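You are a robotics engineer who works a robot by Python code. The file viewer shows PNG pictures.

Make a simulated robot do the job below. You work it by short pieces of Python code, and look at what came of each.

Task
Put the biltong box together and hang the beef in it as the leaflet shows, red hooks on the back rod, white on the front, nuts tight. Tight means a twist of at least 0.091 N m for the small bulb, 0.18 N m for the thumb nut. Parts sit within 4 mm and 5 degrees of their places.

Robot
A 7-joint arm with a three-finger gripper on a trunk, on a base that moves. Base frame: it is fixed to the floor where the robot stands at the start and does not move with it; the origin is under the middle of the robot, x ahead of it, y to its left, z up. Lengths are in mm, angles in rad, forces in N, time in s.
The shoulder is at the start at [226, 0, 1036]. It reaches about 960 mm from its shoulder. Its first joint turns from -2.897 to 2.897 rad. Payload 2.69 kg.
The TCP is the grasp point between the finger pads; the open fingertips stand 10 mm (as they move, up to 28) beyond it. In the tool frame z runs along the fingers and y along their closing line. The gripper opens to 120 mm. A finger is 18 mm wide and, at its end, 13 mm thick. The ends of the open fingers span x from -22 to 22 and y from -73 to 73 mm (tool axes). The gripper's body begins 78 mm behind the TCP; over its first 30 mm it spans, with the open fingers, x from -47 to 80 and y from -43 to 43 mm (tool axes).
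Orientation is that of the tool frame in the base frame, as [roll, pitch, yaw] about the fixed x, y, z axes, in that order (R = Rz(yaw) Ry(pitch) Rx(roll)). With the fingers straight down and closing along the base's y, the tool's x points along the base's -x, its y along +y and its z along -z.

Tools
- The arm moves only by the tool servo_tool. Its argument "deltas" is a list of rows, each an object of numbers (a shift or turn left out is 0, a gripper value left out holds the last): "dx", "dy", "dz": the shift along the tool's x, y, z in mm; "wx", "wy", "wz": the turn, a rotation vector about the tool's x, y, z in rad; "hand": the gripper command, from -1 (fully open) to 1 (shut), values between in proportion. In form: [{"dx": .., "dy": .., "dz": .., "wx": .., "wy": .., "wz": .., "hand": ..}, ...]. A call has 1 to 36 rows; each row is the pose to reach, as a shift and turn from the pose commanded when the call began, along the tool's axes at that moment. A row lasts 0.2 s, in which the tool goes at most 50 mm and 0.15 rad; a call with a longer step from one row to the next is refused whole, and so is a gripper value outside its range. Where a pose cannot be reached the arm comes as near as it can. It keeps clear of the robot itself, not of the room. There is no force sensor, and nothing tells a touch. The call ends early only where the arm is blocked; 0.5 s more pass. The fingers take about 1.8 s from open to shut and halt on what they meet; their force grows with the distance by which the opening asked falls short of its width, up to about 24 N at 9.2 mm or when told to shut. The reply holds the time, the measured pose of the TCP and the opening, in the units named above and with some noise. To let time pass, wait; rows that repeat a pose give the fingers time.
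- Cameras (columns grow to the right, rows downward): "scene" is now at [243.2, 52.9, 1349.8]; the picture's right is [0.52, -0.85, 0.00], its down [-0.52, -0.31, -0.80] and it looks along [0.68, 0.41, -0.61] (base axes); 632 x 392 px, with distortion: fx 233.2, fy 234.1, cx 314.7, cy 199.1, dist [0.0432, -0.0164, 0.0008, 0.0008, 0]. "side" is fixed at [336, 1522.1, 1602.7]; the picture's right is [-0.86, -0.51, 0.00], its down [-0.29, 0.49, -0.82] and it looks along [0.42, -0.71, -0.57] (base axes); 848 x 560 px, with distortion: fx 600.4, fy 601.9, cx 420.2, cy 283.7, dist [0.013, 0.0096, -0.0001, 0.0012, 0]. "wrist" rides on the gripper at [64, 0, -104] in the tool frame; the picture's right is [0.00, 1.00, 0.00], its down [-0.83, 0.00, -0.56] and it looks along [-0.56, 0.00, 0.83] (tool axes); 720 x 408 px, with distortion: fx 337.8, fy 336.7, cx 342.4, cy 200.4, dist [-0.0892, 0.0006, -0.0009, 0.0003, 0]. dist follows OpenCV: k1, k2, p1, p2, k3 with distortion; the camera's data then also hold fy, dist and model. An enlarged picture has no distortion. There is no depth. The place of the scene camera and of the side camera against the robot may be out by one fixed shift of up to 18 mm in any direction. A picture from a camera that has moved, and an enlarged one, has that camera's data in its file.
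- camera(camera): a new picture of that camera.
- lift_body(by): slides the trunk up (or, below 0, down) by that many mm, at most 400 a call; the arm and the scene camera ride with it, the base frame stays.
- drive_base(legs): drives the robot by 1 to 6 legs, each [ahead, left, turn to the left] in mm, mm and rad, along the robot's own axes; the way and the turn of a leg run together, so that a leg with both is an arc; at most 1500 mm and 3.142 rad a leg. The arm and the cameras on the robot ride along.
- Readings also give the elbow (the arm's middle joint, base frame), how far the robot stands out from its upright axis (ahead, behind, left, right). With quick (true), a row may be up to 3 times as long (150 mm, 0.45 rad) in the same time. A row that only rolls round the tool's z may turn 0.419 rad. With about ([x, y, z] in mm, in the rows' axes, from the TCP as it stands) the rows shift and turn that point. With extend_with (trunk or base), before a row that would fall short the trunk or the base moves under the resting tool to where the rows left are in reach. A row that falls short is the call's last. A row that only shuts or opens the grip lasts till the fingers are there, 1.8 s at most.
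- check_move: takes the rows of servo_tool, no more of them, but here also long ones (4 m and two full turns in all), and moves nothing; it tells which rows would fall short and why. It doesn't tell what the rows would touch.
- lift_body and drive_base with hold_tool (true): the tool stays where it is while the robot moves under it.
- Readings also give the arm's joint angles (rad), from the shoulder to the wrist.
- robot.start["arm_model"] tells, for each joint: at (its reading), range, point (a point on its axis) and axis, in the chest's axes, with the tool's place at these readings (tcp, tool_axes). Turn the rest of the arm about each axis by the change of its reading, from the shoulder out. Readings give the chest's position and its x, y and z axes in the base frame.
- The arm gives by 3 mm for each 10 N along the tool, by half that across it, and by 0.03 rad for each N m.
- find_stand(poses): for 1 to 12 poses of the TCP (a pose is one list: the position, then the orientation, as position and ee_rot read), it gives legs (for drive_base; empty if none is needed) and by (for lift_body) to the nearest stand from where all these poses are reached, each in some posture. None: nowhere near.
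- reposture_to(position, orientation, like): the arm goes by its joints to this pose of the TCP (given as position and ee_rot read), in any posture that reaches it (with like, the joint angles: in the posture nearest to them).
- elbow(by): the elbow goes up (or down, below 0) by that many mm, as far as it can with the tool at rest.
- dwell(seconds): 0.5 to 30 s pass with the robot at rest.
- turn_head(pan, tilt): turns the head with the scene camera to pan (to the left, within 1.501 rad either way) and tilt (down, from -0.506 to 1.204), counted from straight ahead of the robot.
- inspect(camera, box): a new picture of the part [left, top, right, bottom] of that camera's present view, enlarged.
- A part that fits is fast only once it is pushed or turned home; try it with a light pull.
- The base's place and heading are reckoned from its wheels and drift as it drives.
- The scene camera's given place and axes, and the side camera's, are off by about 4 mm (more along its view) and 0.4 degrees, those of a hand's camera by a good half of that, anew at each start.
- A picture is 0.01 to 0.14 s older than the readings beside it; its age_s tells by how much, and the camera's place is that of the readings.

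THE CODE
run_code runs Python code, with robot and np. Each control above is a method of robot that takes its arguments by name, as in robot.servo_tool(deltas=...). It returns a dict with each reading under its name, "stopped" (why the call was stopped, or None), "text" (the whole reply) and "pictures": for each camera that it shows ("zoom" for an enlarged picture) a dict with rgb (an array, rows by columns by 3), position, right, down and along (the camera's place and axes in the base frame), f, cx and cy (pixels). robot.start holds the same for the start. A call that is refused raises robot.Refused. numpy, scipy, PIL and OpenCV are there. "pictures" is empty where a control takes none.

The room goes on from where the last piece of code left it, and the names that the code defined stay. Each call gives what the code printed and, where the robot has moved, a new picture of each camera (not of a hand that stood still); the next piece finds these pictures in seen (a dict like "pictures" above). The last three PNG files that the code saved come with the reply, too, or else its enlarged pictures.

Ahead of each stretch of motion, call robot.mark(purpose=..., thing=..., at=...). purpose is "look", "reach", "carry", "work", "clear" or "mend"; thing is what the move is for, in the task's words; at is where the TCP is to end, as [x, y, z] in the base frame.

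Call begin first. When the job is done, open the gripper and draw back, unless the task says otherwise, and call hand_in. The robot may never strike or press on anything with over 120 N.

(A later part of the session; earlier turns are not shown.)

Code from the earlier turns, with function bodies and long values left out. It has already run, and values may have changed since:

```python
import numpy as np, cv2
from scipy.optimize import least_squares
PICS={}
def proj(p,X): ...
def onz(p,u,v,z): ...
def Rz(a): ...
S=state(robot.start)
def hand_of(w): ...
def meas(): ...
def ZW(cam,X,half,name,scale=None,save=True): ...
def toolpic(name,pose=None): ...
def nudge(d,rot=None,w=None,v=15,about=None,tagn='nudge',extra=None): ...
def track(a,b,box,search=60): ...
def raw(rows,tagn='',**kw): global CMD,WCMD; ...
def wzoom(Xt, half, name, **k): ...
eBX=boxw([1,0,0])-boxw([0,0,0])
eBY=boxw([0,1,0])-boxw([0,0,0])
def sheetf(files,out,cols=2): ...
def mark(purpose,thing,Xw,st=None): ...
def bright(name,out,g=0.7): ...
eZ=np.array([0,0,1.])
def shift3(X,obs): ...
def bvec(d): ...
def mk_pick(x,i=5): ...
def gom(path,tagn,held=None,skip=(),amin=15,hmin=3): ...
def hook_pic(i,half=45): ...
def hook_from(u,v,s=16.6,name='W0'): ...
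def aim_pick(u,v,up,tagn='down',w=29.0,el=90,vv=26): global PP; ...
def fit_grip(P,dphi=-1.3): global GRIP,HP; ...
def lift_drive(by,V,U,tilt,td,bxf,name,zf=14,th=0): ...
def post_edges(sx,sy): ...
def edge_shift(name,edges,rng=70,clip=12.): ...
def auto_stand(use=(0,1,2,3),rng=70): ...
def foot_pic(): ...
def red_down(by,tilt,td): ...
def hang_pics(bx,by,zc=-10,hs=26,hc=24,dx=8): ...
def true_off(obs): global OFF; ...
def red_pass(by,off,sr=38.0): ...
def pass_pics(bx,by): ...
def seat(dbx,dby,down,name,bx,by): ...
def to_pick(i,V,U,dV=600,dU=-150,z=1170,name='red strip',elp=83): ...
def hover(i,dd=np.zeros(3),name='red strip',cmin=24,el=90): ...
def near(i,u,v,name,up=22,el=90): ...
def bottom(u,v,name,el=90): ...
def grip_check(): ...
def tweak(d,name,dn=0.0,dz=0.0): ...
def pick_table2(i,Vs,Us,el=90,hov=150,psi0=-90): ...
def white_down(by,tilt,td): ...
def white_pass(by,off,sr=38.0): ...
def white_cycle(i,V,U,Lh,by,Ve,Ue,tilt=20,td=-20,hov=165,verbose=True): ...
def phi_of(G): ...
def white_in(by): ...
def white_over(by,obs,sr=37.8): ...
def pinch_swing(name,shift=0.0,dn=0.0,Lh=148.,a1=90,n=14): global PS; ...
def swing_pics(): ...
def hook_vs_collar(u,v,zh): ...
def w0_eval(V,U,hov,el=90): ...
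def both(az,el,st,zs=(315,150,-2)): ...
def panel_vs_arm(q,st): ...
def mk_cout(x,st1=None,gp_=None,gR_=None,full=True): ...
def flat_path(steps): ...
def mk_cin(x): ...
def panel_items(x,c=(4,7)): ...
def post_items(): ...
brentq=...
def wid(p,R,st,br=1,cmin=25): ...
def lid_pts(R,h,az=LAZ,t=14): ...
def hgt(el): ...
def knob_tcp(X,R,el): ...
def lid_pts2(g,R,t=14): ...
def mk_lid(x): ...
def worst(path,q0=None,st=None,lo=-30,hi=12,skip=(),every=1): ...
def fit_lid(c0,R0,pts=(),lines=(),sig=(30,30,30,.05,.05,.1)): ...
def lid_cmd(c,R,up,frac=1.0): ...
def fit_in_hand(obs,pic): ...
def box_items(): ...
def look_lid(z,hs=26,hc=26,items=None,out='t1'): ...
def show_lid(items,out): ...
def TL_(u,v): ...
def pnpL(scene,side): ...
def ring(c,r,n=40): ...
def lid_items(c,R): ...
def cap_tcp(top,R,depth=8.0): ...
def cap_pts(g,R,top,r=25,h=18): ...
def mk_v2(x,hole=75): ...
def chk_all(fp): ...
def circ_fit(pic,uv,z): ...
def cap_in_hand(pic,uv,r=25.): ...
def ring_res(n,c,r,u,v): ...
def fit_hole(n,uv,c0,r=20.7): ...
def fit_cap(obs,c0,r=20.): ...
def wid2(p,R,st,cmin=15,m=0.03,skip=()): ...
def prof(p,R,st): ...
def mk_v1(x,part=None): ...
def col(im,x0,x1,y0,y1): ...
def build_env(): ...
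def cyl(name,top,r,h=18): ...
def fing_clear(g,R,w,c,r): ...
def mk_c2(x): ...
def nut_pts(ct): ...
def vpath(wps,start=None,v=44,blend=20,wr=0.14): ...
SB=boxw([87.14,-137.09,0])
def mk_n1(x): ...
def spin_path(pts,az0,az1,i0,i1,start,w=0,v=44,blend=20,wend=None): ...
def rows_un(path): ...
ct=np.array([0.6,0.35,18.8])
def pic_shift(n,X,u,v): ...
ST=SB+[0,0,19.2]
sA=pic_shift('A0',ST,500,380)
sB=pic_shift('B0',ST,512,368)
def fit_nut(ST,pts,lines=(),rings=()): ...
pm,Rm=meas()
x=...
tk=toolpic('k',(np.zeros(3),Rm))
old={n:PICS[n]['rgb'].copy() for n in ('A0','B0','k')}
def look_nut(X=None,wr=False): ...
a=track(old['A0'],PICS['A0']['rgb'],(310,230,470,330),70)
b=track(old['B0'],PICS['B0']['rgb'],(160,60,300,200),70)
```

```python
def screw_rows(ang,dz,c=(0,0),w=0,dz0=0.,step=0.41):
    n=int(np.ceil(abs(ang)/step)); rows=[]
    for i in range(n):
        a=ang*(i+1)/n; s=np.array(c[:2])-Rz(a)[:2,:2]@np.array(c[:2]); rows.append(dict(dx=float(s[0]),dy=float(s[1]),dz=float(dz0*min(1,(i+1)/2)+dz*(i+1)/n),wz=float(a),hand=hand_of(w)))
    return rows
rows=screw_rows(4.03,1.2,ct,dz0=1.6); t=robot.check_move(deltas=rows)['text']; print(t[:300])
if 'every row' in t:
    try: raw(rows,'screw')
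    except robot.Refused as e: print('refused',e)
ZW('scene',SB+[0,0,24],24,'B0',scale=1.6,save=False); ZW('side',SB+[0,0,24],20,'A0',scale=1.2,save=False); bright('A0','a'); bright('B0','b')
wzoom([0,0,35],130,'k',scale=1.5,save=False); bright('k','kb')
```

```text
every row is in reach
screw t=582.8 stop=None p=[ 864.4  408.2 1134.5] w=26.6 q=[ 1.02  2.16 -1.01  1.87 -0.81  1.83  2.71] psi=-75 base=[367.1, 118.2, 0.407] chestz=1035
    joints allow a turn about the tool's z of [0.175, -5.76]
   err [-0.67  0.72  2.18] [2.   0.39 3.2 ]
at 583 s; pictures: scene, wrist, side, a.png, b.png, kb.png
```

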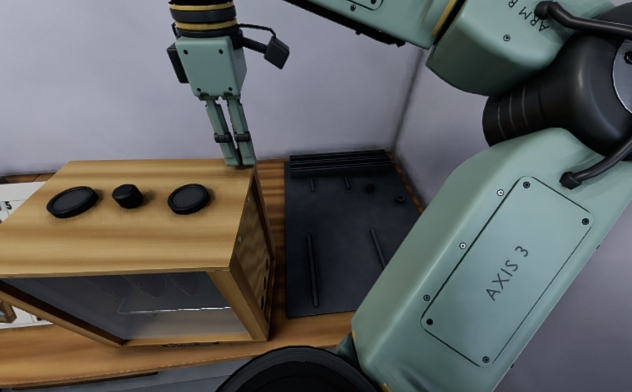

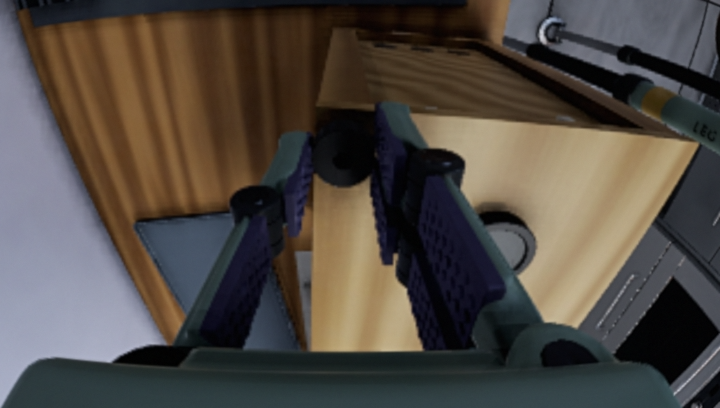

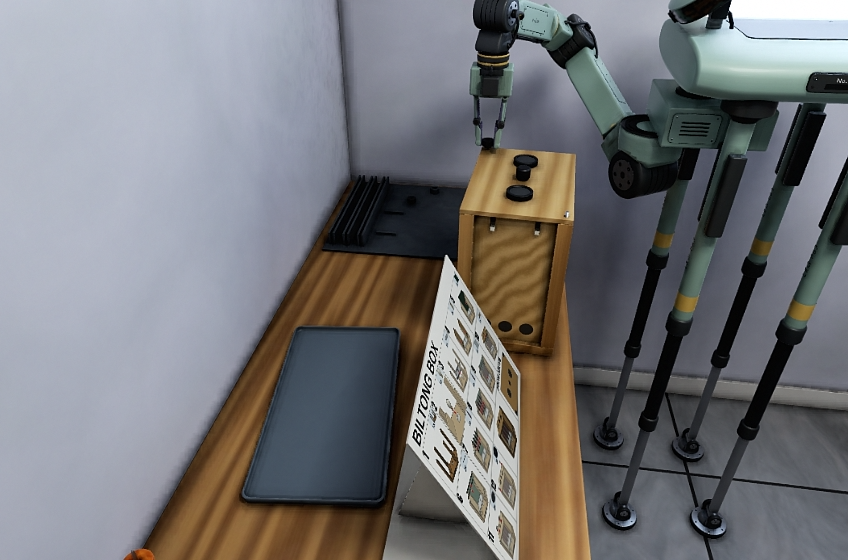

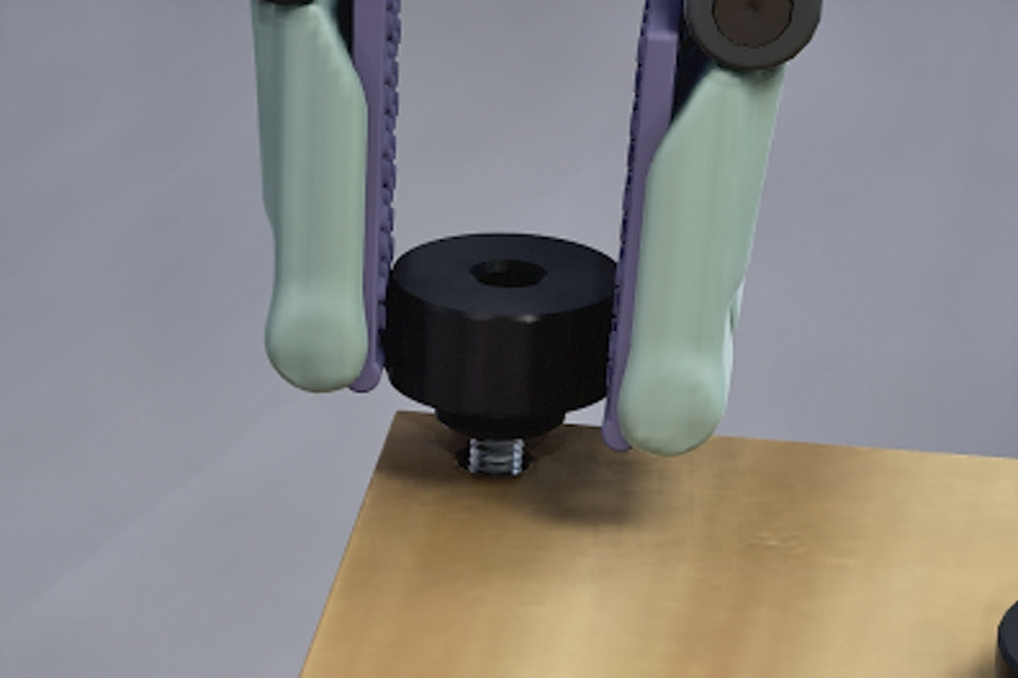

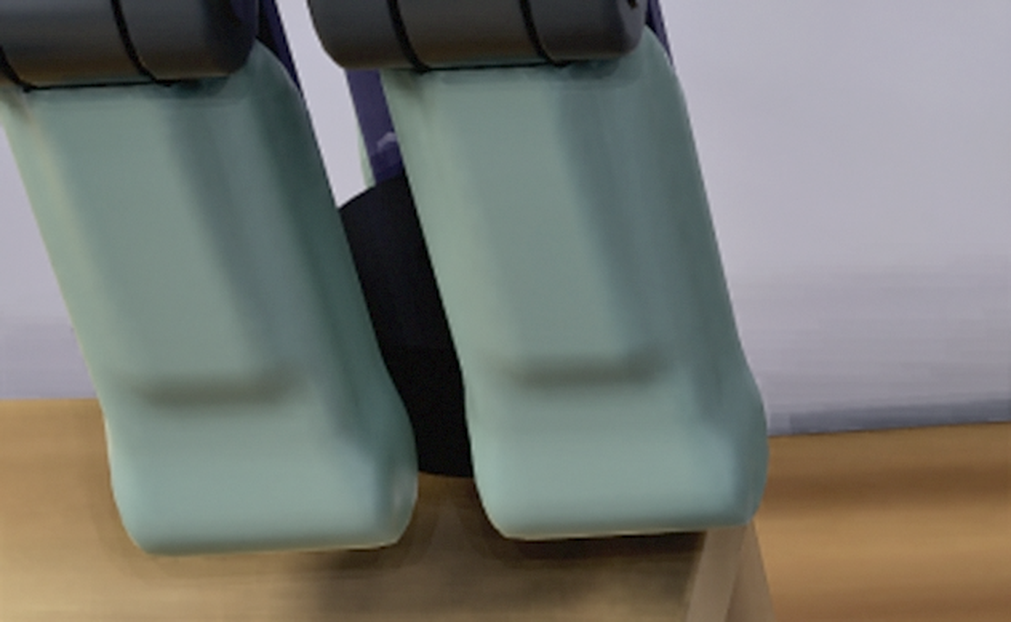

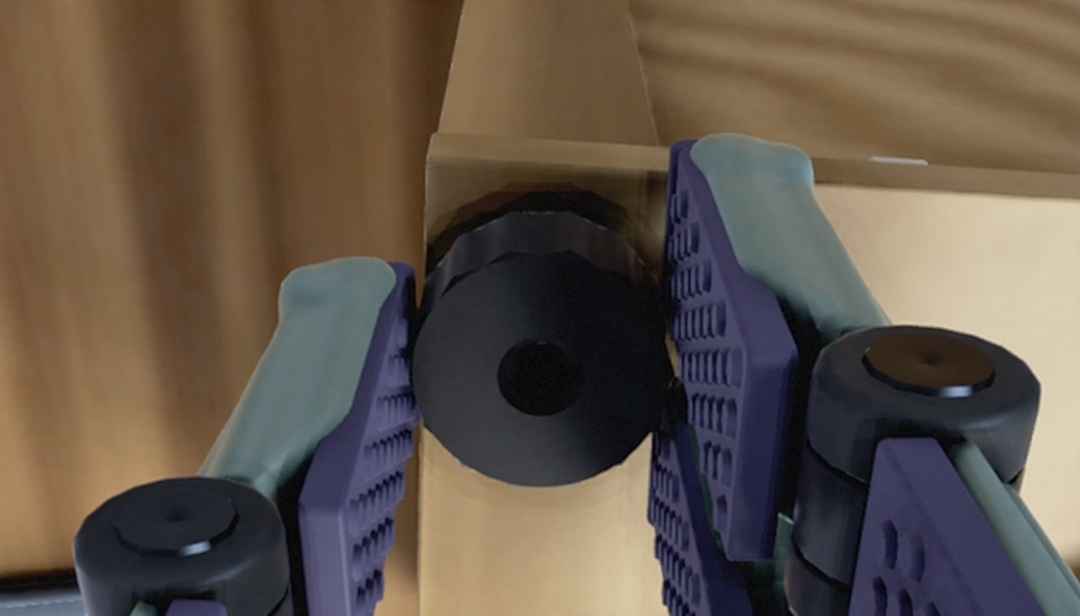

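```python
def nut_h(n,sh,ST,u,v):
    f=least_squares(lambda x:proj(n,ST+sh+x[0]*eBX+x[1]*eZ)[0]-(u,v),[0,12]); return f.x
print(nut_h('A0',sA,ST,509,273))
print(nut_h('A0',sA,ST,500,380))
# hub bottom (front edge) and hub radius
print(np.linalg.norm(onz('A0',436,412,ST[2])-onz('A0',565,416,ST[2])))
for r in (7,7.5): 
    z=brentq(lambda z: ring_res('A0',ST+sA+[0,0,z],r,500,439),-15,10); print(r,z+10.2)
for u,v in [(500,415)]:
    z=brentq(lambda z: ring_res('A0',ST+sA+[0,0,z],13.1,u,v),-15,20); print('head bottom',z+10.2)
```

```text
[-0.26 12.61]
[-0.  0.]
14.396223447144424
Traceback (most recent call last):
  File "code430", line 8, in <module>
    z=brentq(lambda z: ring_res('A0',ST+sA+[0,0,z],r,500,439),-15,10); print(r,z+10.2)
ValueError: f(a) and f(b) must have different signs
at 583 s; pictures: none, as the robot has not moved
```

```python
def nut_stroke(ang=5.6,dz=1.2,shift=(0,0),up=0.,wopen=35,c=(0,0.3),back=None):
    back=ang if back is None else back
    rows=[dict(hand=hand_of(wopen))]; n=int(np.ceil(back/0.41)); s=np.array(shift,float)
    for i in range(n): f=min(1,(i+1)/4); rows.append(dict(dx=float(s[0]*f),dy=float(s[1]*f),dz=float(-up*f),wz=-back*(i+1)/n,hand=hand_of(wopen)))
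    b=dict(rows[-1]); b['hand']=hand_of(0); rows+=[b,dict(b)]
    n=int(np.ceil(ang/0.41))
    for i in range(n): rows.append(dict(dx=b['dx'],dy=b['dy'],dz=float(-up+dz*(i+1)/n),wz=-back+ang*(i+1)/n,hand=hand_of(0)))
    t=robot.check_move(deltas=rows)['text']
    if 'every row' not in t: print(t[:300]); return False
    raw(rows,'screw'); return True
def nut_look(X,n='t1'):
    ZW('side',X+[0,0,24],20,'A0',scale=1.2,save=False); bright('A0','a'); wzoom([0,0,25],75,'k',scale=1.4,save=False); bright('k','kb')
old=PICS['A0']['rgb'].copy()
nut_stroke(shift=(0.6,0.3),up=0.3,dz=1.5)
nut_look(SB); print(track(old,PICS['A0']['rgb'],(375,205,480,255),40))
```

```text
screw t=590.5 stop=None p=[ 864.6  406.8 1133.9] w=26.6 q=[ 1.02  2.16 -1.01  1.87 -0.81  1.83  2.72] psi=-75 base=[367.1, 118.2, 0.407] chestz=1036
    joints allow a turn about the tool's z of [0.175, -5.76]
   err [-0.42 -0.01  2.78] [ 3.   0.6 -2.8]
(array([-1.33, 18.1 ]), 0.9419512748718262)
at 590 s; pictures: scene, wrist, side, a.png, kb.png
```

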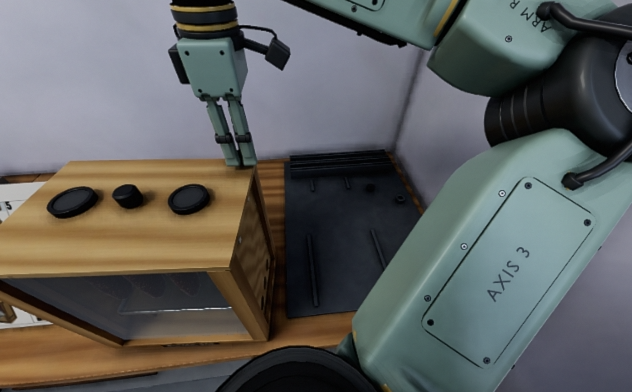

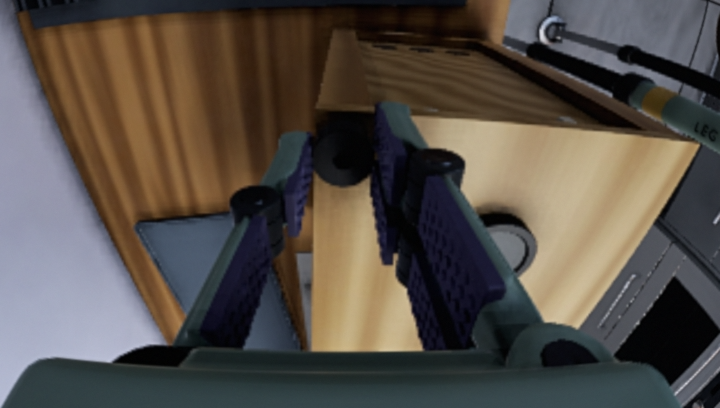

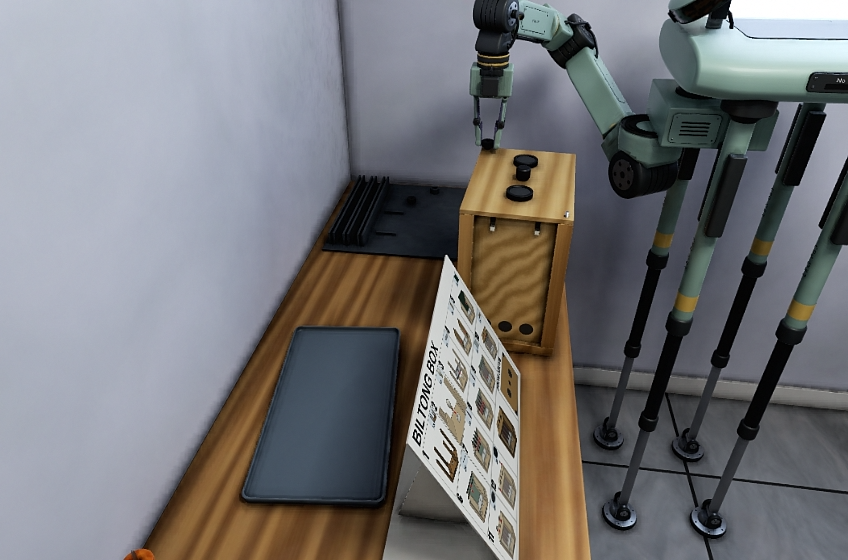

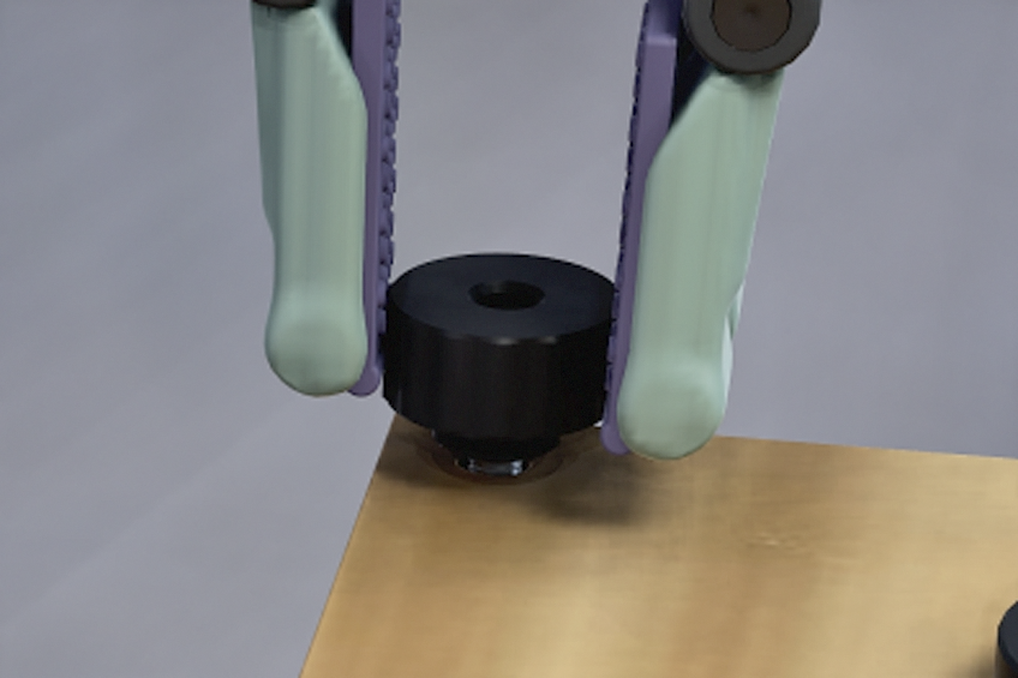

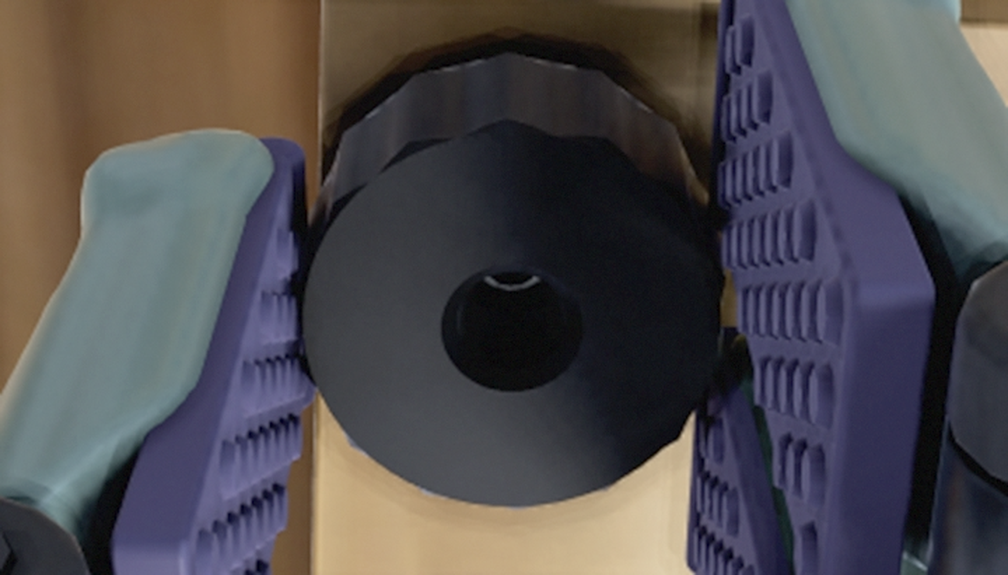

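```python
old=PICS['A0']['rgb'].copy()
nut_stroke(up=-1.5,dz=2.2)
nut_look(SB); print(track(old,PICS['A0']['rgb'],(375,222,480,272),40))
```

```text
screw t=598.2 stop=None p=[ 864.6  406.9 1130.6] w=25.9 q=[ 1.02  2.15 -1.02  1.88 -0.82  1.83  2.72] psi=-75 base=[367.0, 118.1, 0.407] chestz=1037
    joints allow a turn about the tool's z of [0.175, -5.76]
   err [-0.42  0.09  3.18] [-0.44  3.7  -5.8 ]
(array([-0.94,  6.45]), 0.9621875882148743)
at 598 s; pictures: scene, wrist, side, a.png, kb.png
```

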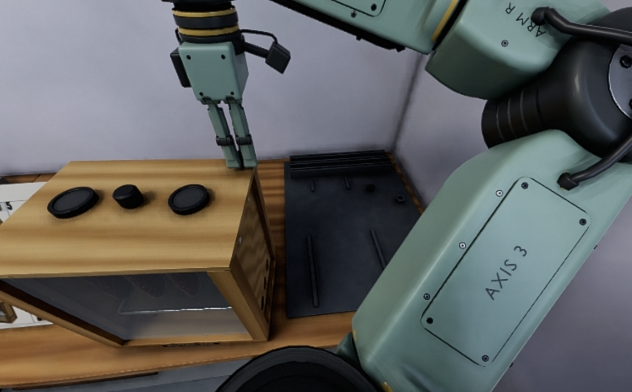

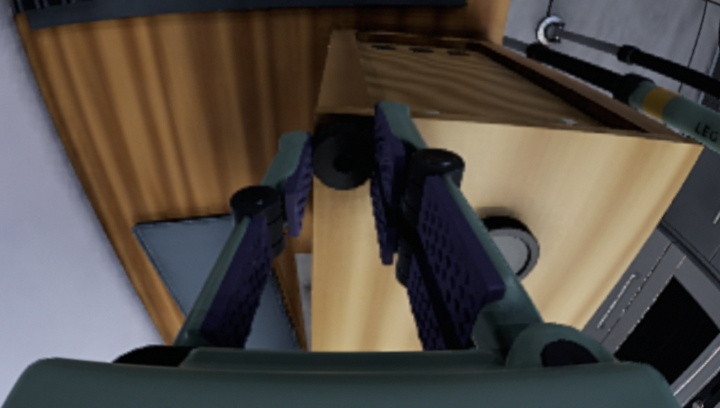

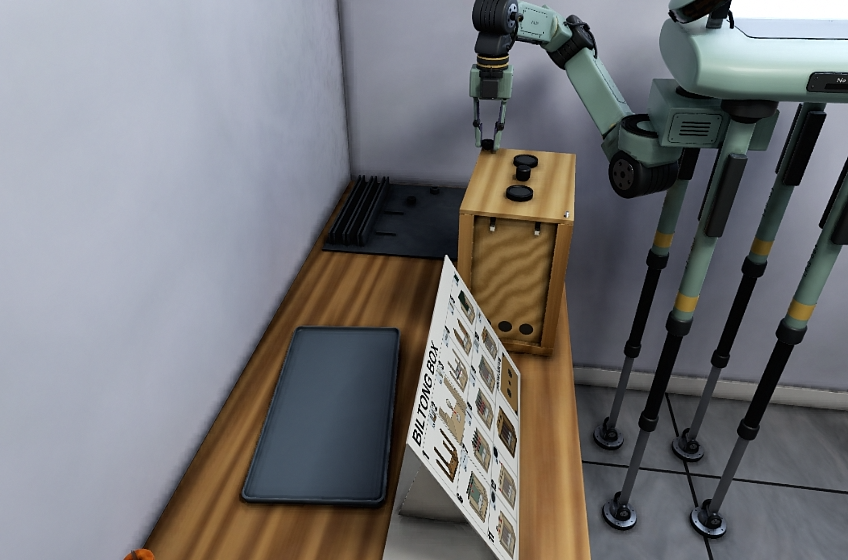

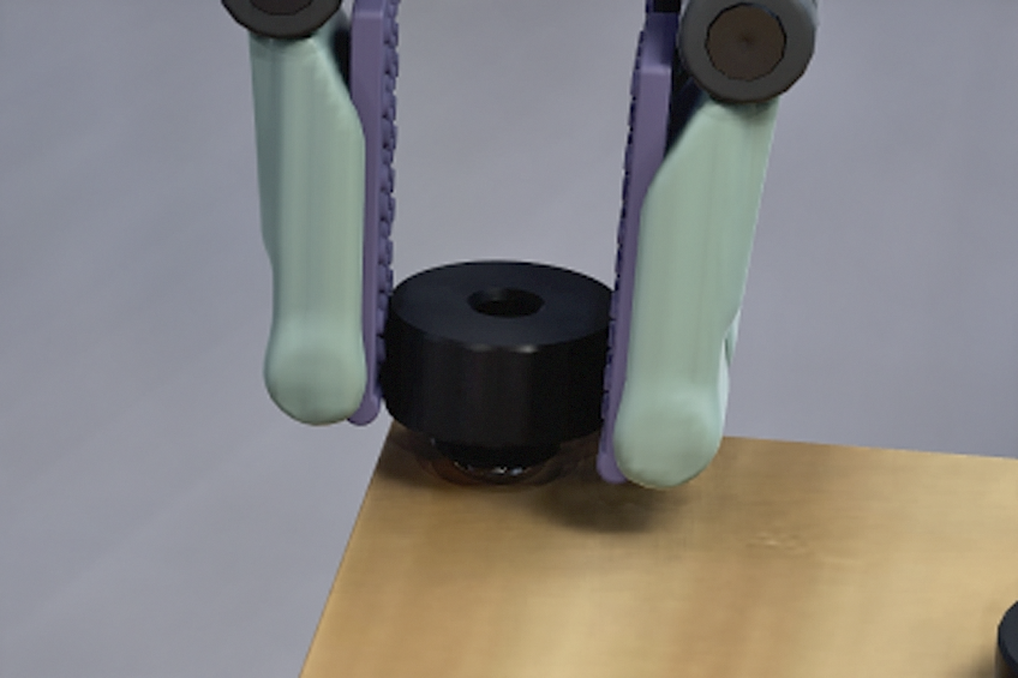

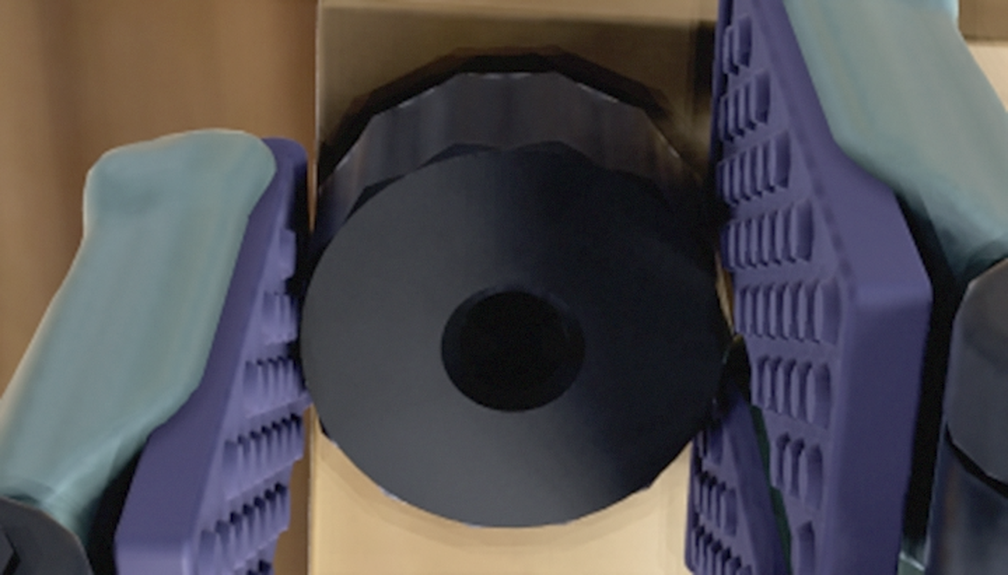

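```python
old=PICS['A0']['rgb'].copy()
nut_stroke(up=1.0,dz=0.9)
nut_look(SB); print(track(old,PICS['A0']['rgb'],(375,228,480,278),40))
```

```text
screw t=605.8 stop=None p=[ 863.7  407.8 1129.7] w=25.9 q=[ 1.02  2.15 -1.01  1.88 -0.82  1.83  2.72] psi=-76 base=[367.1, 118.2, 0.407] chestz=1037
    joints allow a turn about the tool's z of [0.175, -5.76]
   err [-1.32  0.99  2.18] [ 3.09  3.   -0.8 ]
(array([-0.29,  6.36]), 0.9601297378540039)
at 606 s; pictures: scene, wrist, side, a.png, kb.png
```

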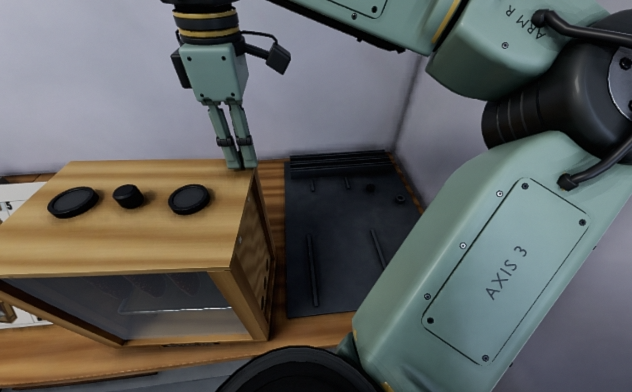

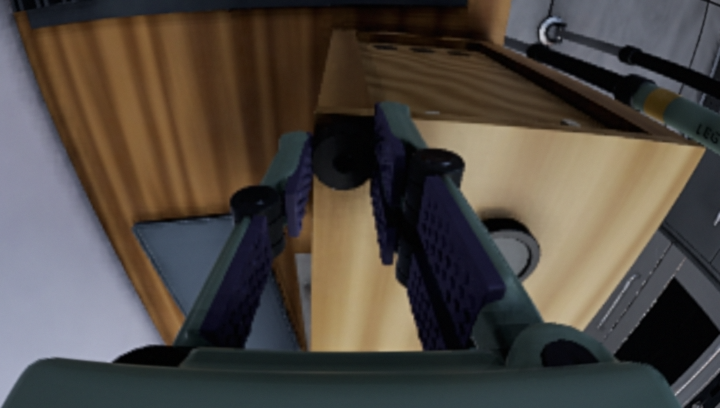

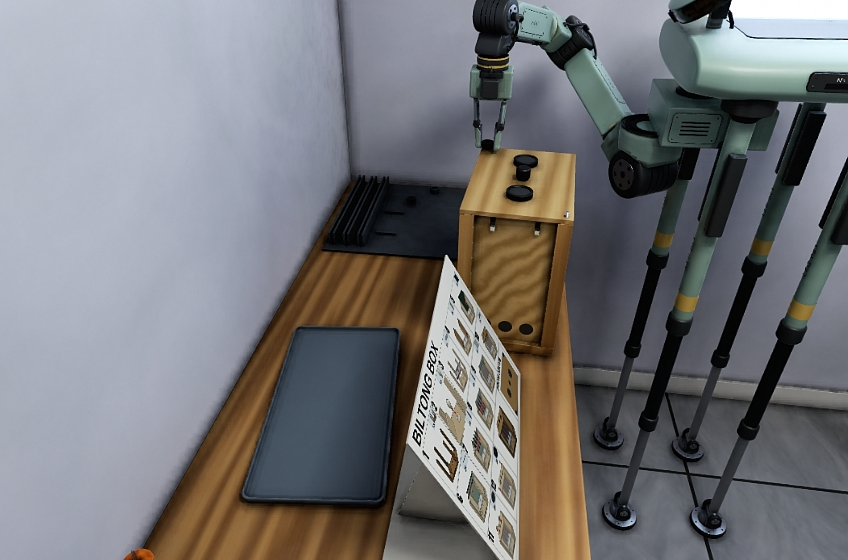

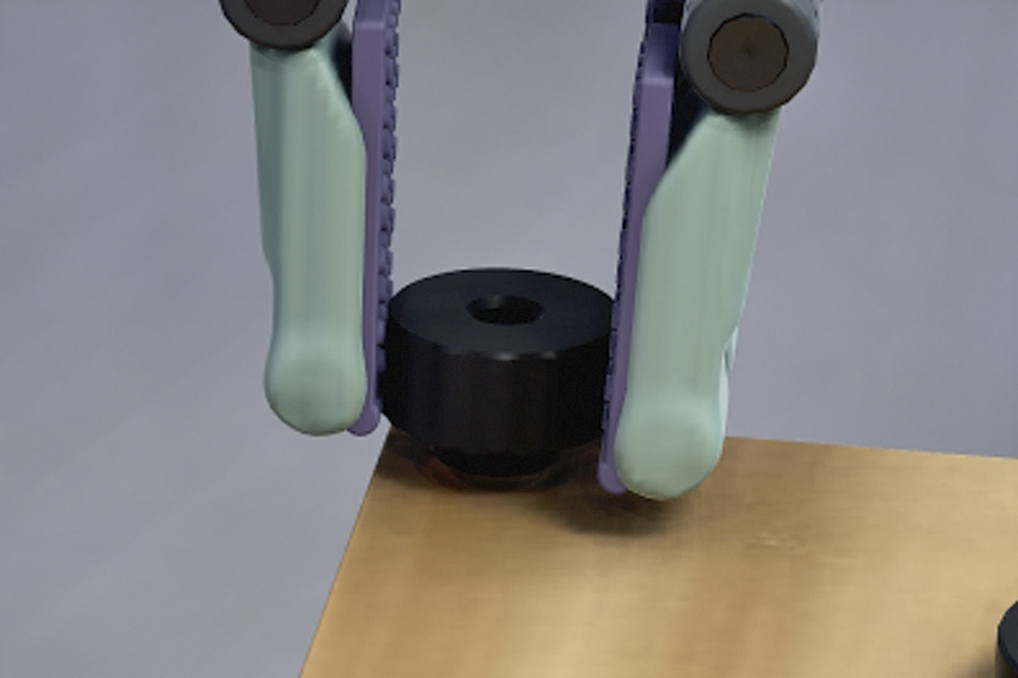

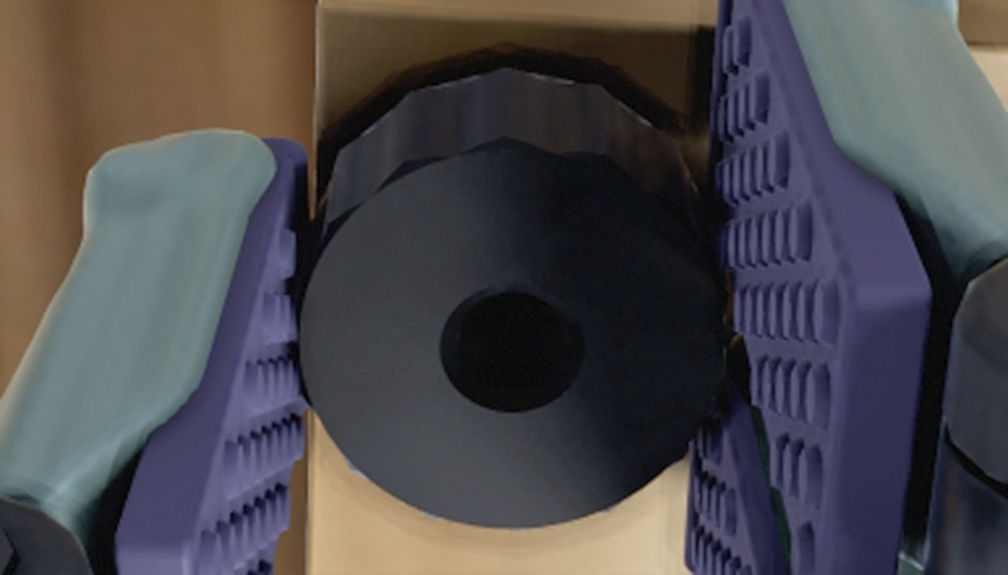

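```python
old=PICS['A0']['rgb'].copy()
nut_stroke(up=0.3,dz=0.8)
nut_look(SB); print(track(old,PICS['A0']['rgb'],(375,234,480,284),40))
```

```text
screw t=613.5 stop=None p=[ 863.7  407.7 1129.8] w=26.3 q=[ 1.02  2.16 -1.02  1.88 -0.82  1.82  2.72] psi=-75 base=[367.1, 118.1, 0.407] chestz=1037
    joints allow a turn about the tool's z of [0.175, -5.76]
   err [-1.32  0.89  2.78] [ 1.24  2.24 -0.8 ]
(array([-0.38,  6.43]), 0.9599819779396057)
at 613 s; pictures: scene, wrist, side, a.png, kb.png
```

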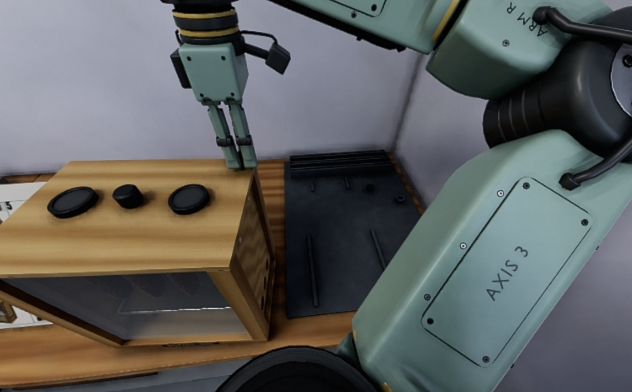

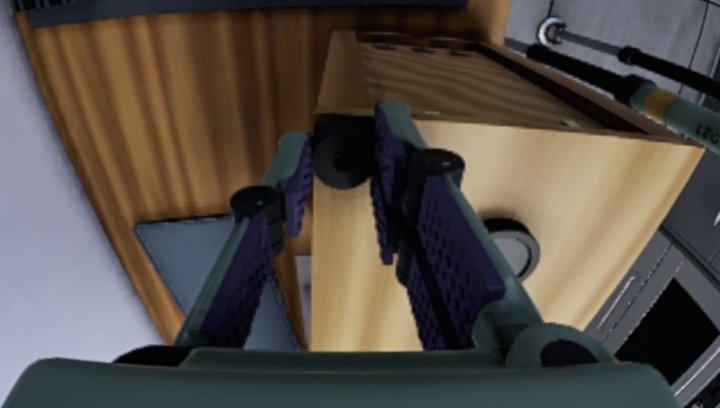

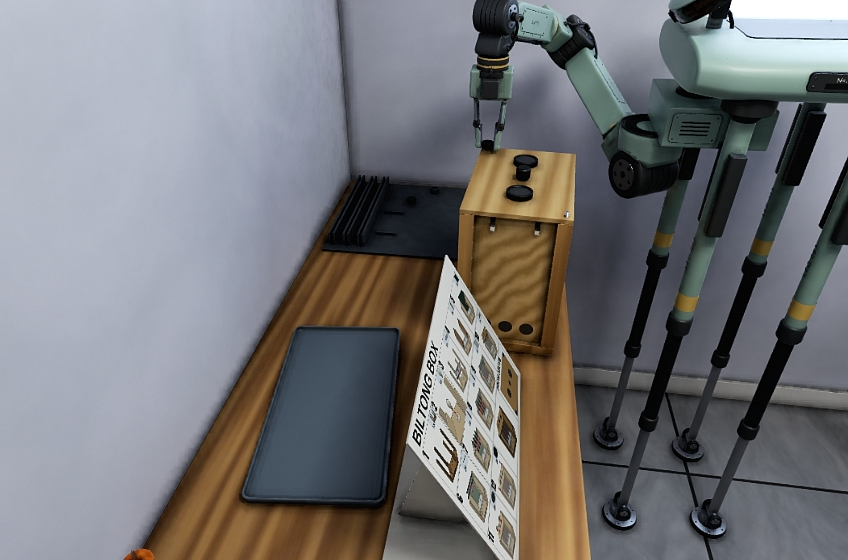

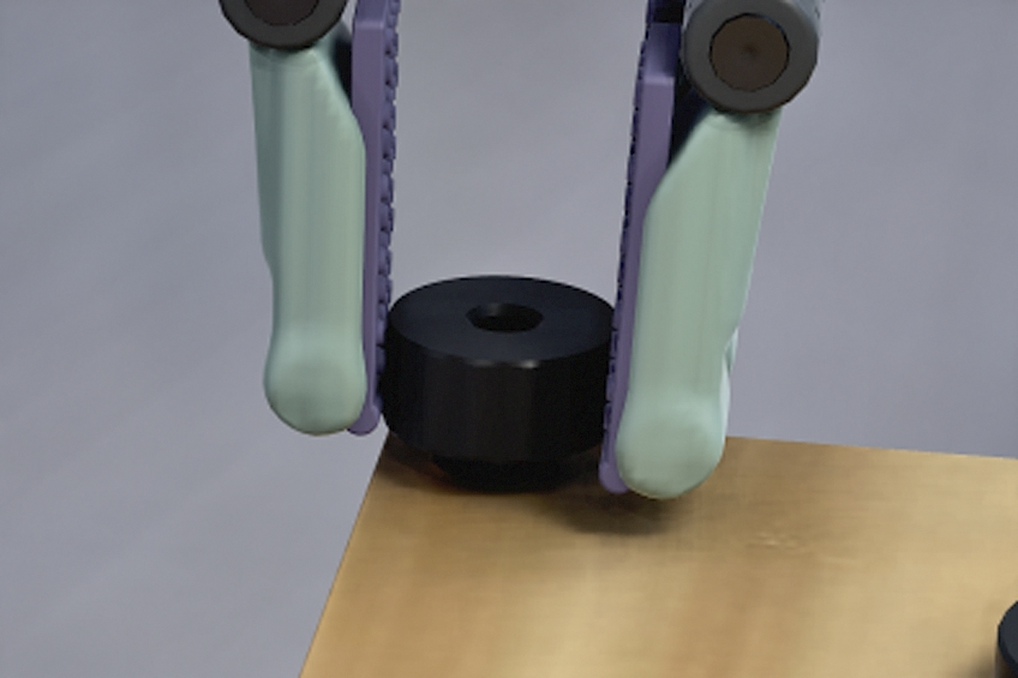

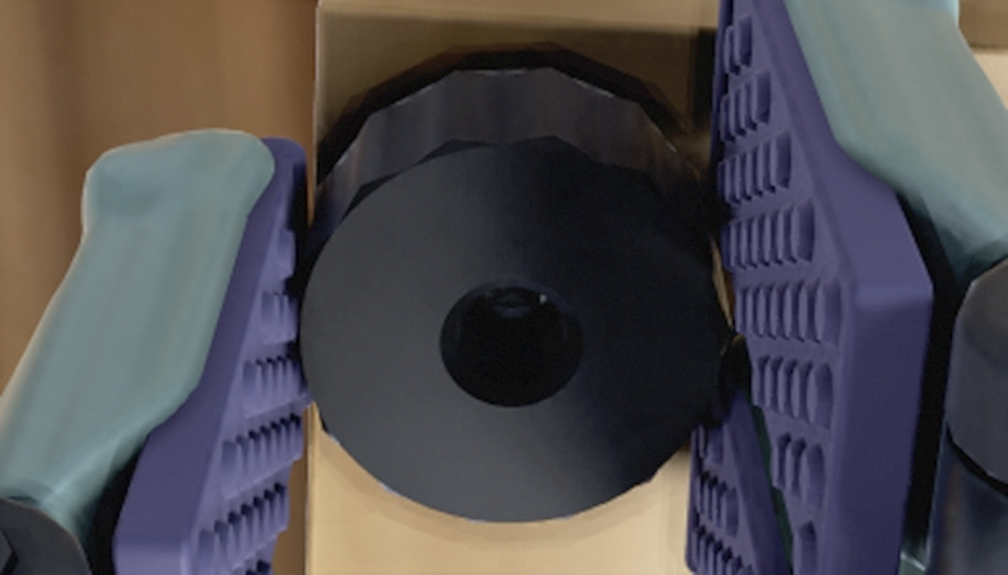

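```python
def regrip(back=5.6,up=0.,wopen=35,shift=(0,0)):
    rows=[dict(hand=hand_of(wopen))]; n=int(np.ceil(back/0.41))
    for i in range(n): f=min(1,(i+1)/4); rows.append(dict(dx=float(shift[0]*f),dy=float(shift[1]*f),dz=float(-up*f),wz=-back*(i+1)/n,hand=hand_of(wopen)))
    b=dict(rows[-1]); b['hand']=hand_of(0); rows+=[b]
    t=robot.check_move(deltas=rows)['text']
    if 'every row' not in t: print(t[:300]); return False
    raw(rows,'regrip'); return True
def kn(name): wzoom([0,0,22],48,name,scale=0.9,save=False); bright(name,name+'b')
old=PICS['A0']['rgb'].copy()
regrip(up=0.3); kn('k1')
raw(screw_rows(2.4,0.3),'screw'); kn('k2'); sheetf(['k1b','k2b'],'t1')
ZW('side',SB+[0,0,24],20,'A0',scale=1.2,save=False); bright('A0','a')
```

```text
regrip t=617.8 stop=None p=[ 864.6  406.2 1128.7] w=25.6 q=[ 0.87  1.95 -0.91  1.88 -0.94  2.01 -2.72] psi=-93 base=[367.0, 118.2, 0.408] chestz=1037
    joints allow a turn about the tool's z of [5.76, -0.175]
   err [-0.42 -0.61  1.38] [-0.72  8.13  4.37]
screw t=619.4 stop=None p=[ 864.5  405.8 1128. ] w=25.6 q=[ 1.    2.12 -1.    1.89 -0.84  1.85 -0.45] psi=-78 base=[367.0, 118.2, 0.408] chestz=1037
    joints allow a turn about the tool's z of [3.491, -2.618]
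   err [-0.52 -1.01  0.98] [ 5.61  4.48 -0.79]
t1 tile 648 370
at 619 s; pictures: scene, wrist, side, t1.png, a.png
```

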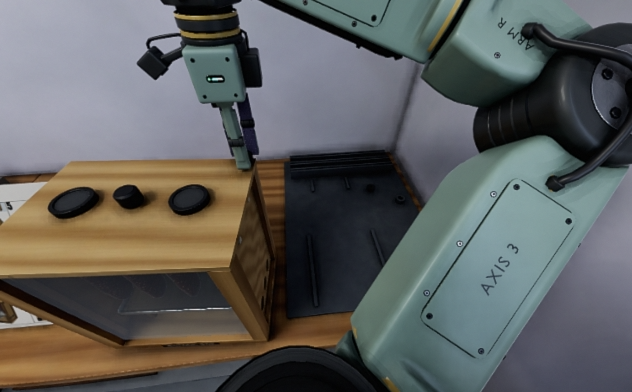

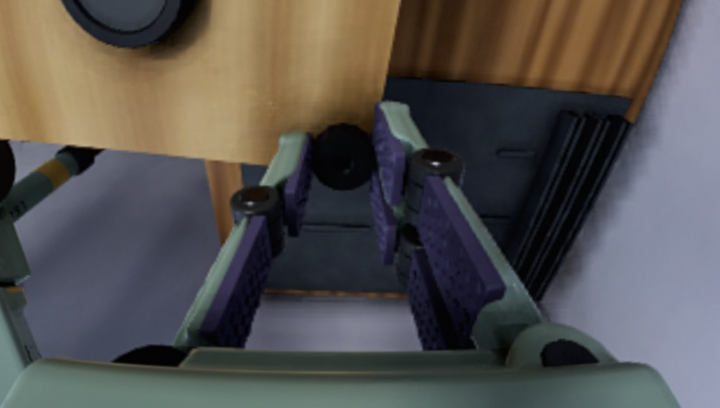

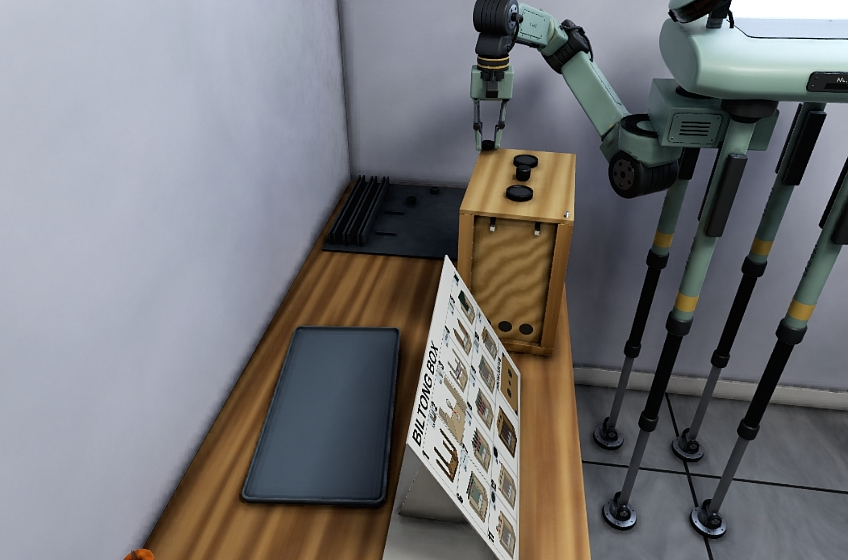

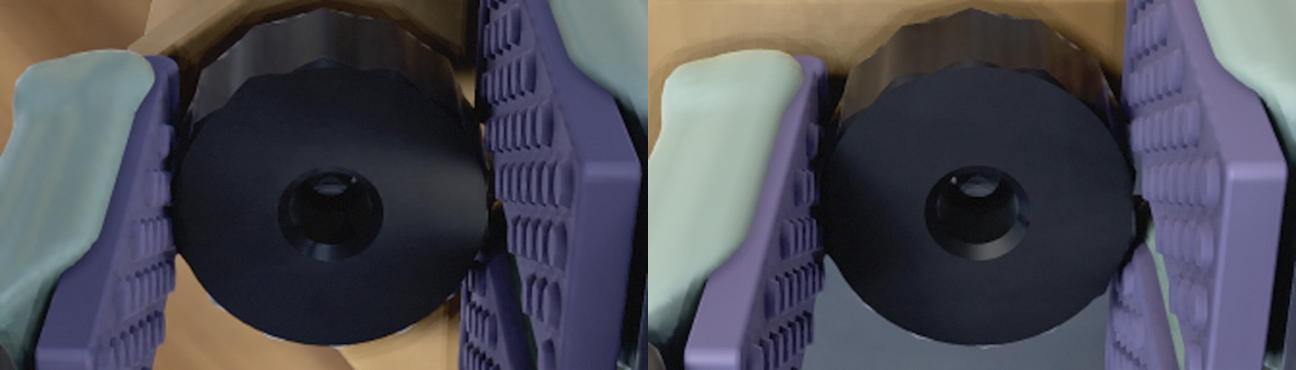

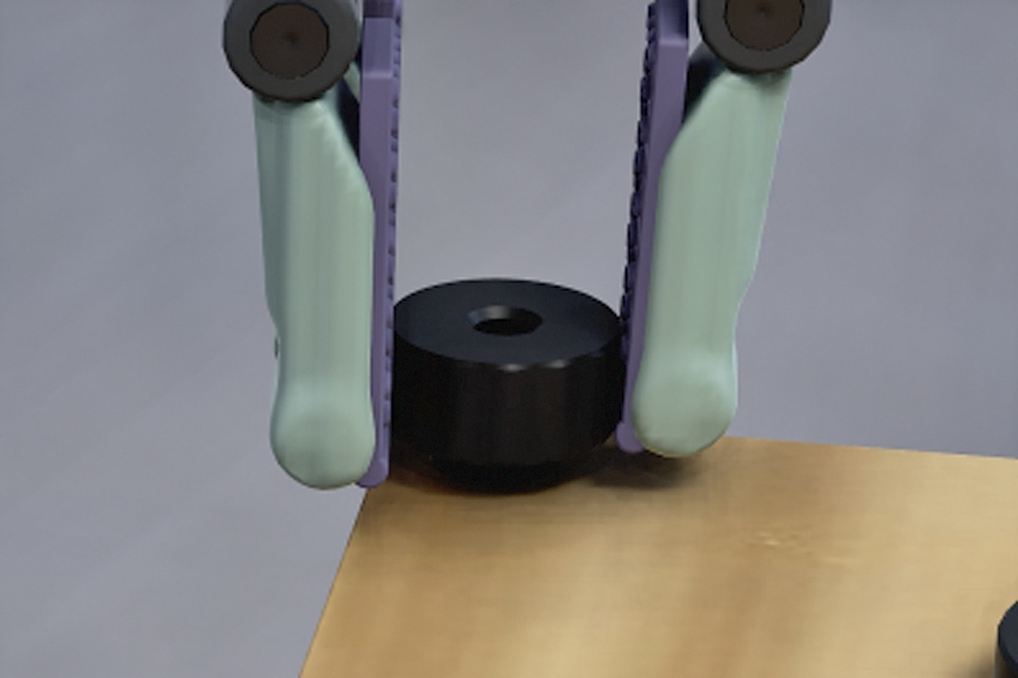

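```python
old=PICS['A0']['rgb'].copy(); bright('k2','k2b')
raw(screw_rows(1.6,0.2),'screw'); kn('k3'); sheetf(['k2b','k3b'],'t1')
ZW('side',SB+[0,0,24],20,'A0',scale=1.2,save=False); bright('A0','a')
```

```text
screw t=620.7 stop=None p=[ 865.   406.2 1127.9] w=25.6 q=[ 0.99  2.11 -0.99  1.89 -0.85  1.85  1.16] psi=-79 base=[367.1, 118.2, 0.407] chestz=1037
    joints allow a turn about the tool's z of [1.745, -4.189]
   err [-0.02 -0.61  1.08] [ 5.83 -1.76  4.21]
t1 tile 648 370
at 621 s; pictures: scene, wrist, side, t1.png, a.png
```

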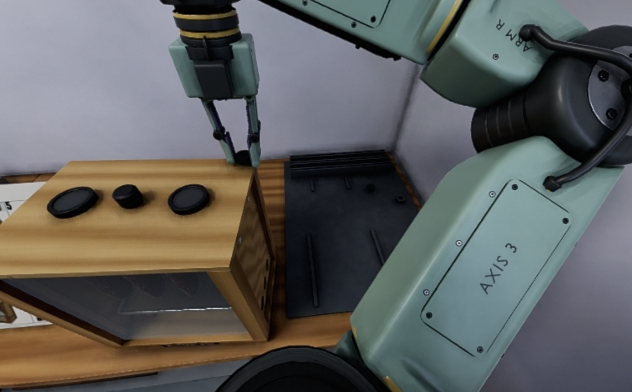

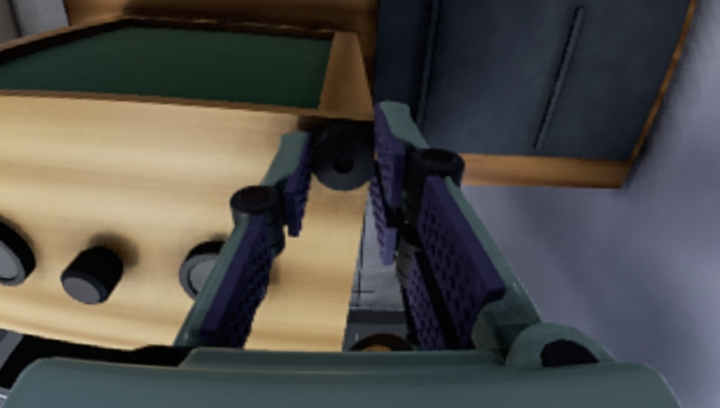

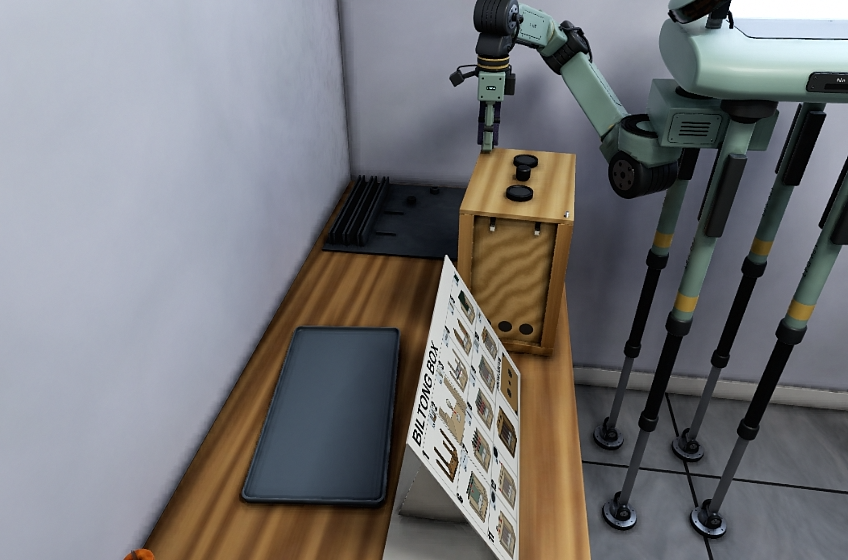

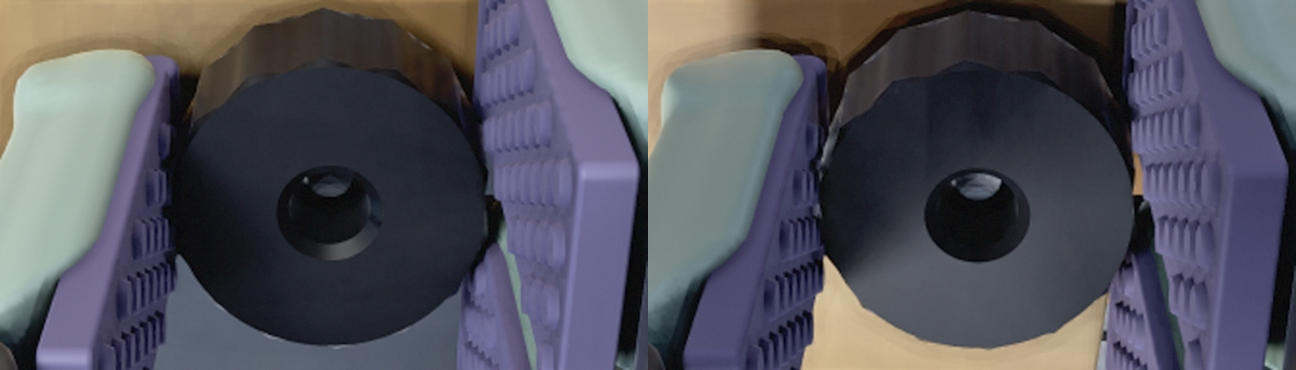

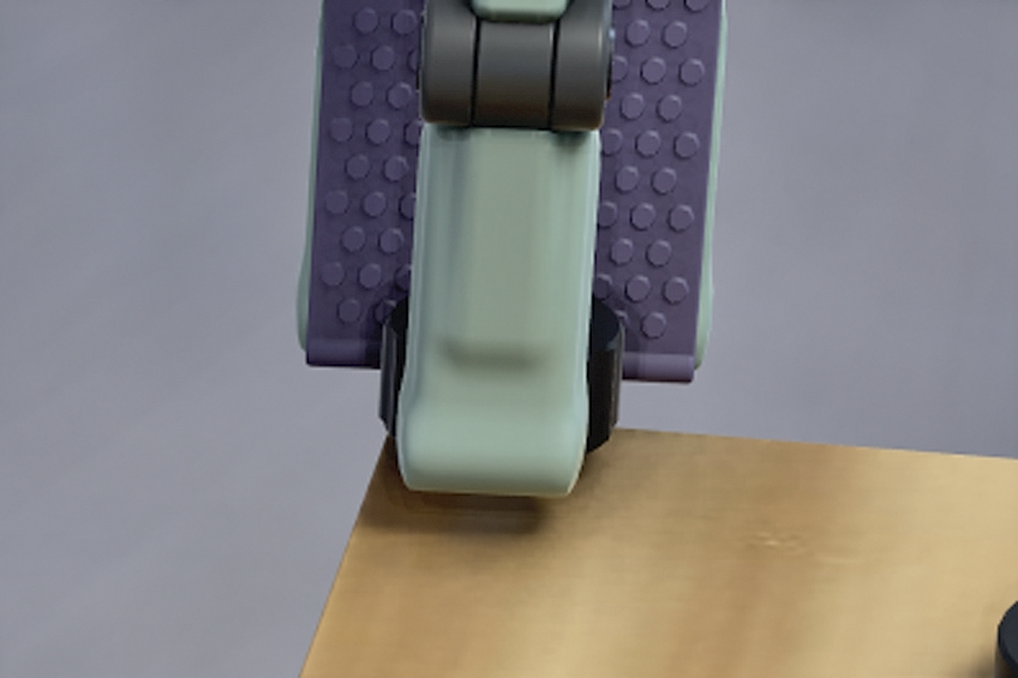

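```python
bright('k3','k3b')
raw(screw_rows(1.6,0.1),'screw'); kn('k4'); sheetf(['k3b','k4b'],'t1')
ZW('side',SB+[0,0,24],20,'A0',scale=1.2,save=False); bright('A0','a'); print(track(old,PICS['A0']['rgb'],(375,243,480,293),20))
```

```text
screw t=621.9 stop=None p=[ 863.6  405.7 1128.3] w=26.4 q=[ 1.02  2.15 -1.01  1.88 -0.82  1.83  2.72] psi=-76 base=[367.1, 118.1, 0.407] chestz=1037
    joints allow a turn about the tool's z of [0.175, -5.76]
   err [-1.42 -1.11  1.58] [1.78 3.54 1.2 ]
t1 tile 648 370
(array([-2.01, -0.43]), 0.6081402897834778)
at 622 s; pictures: scene, wrist, side, t1.png, a.png
```

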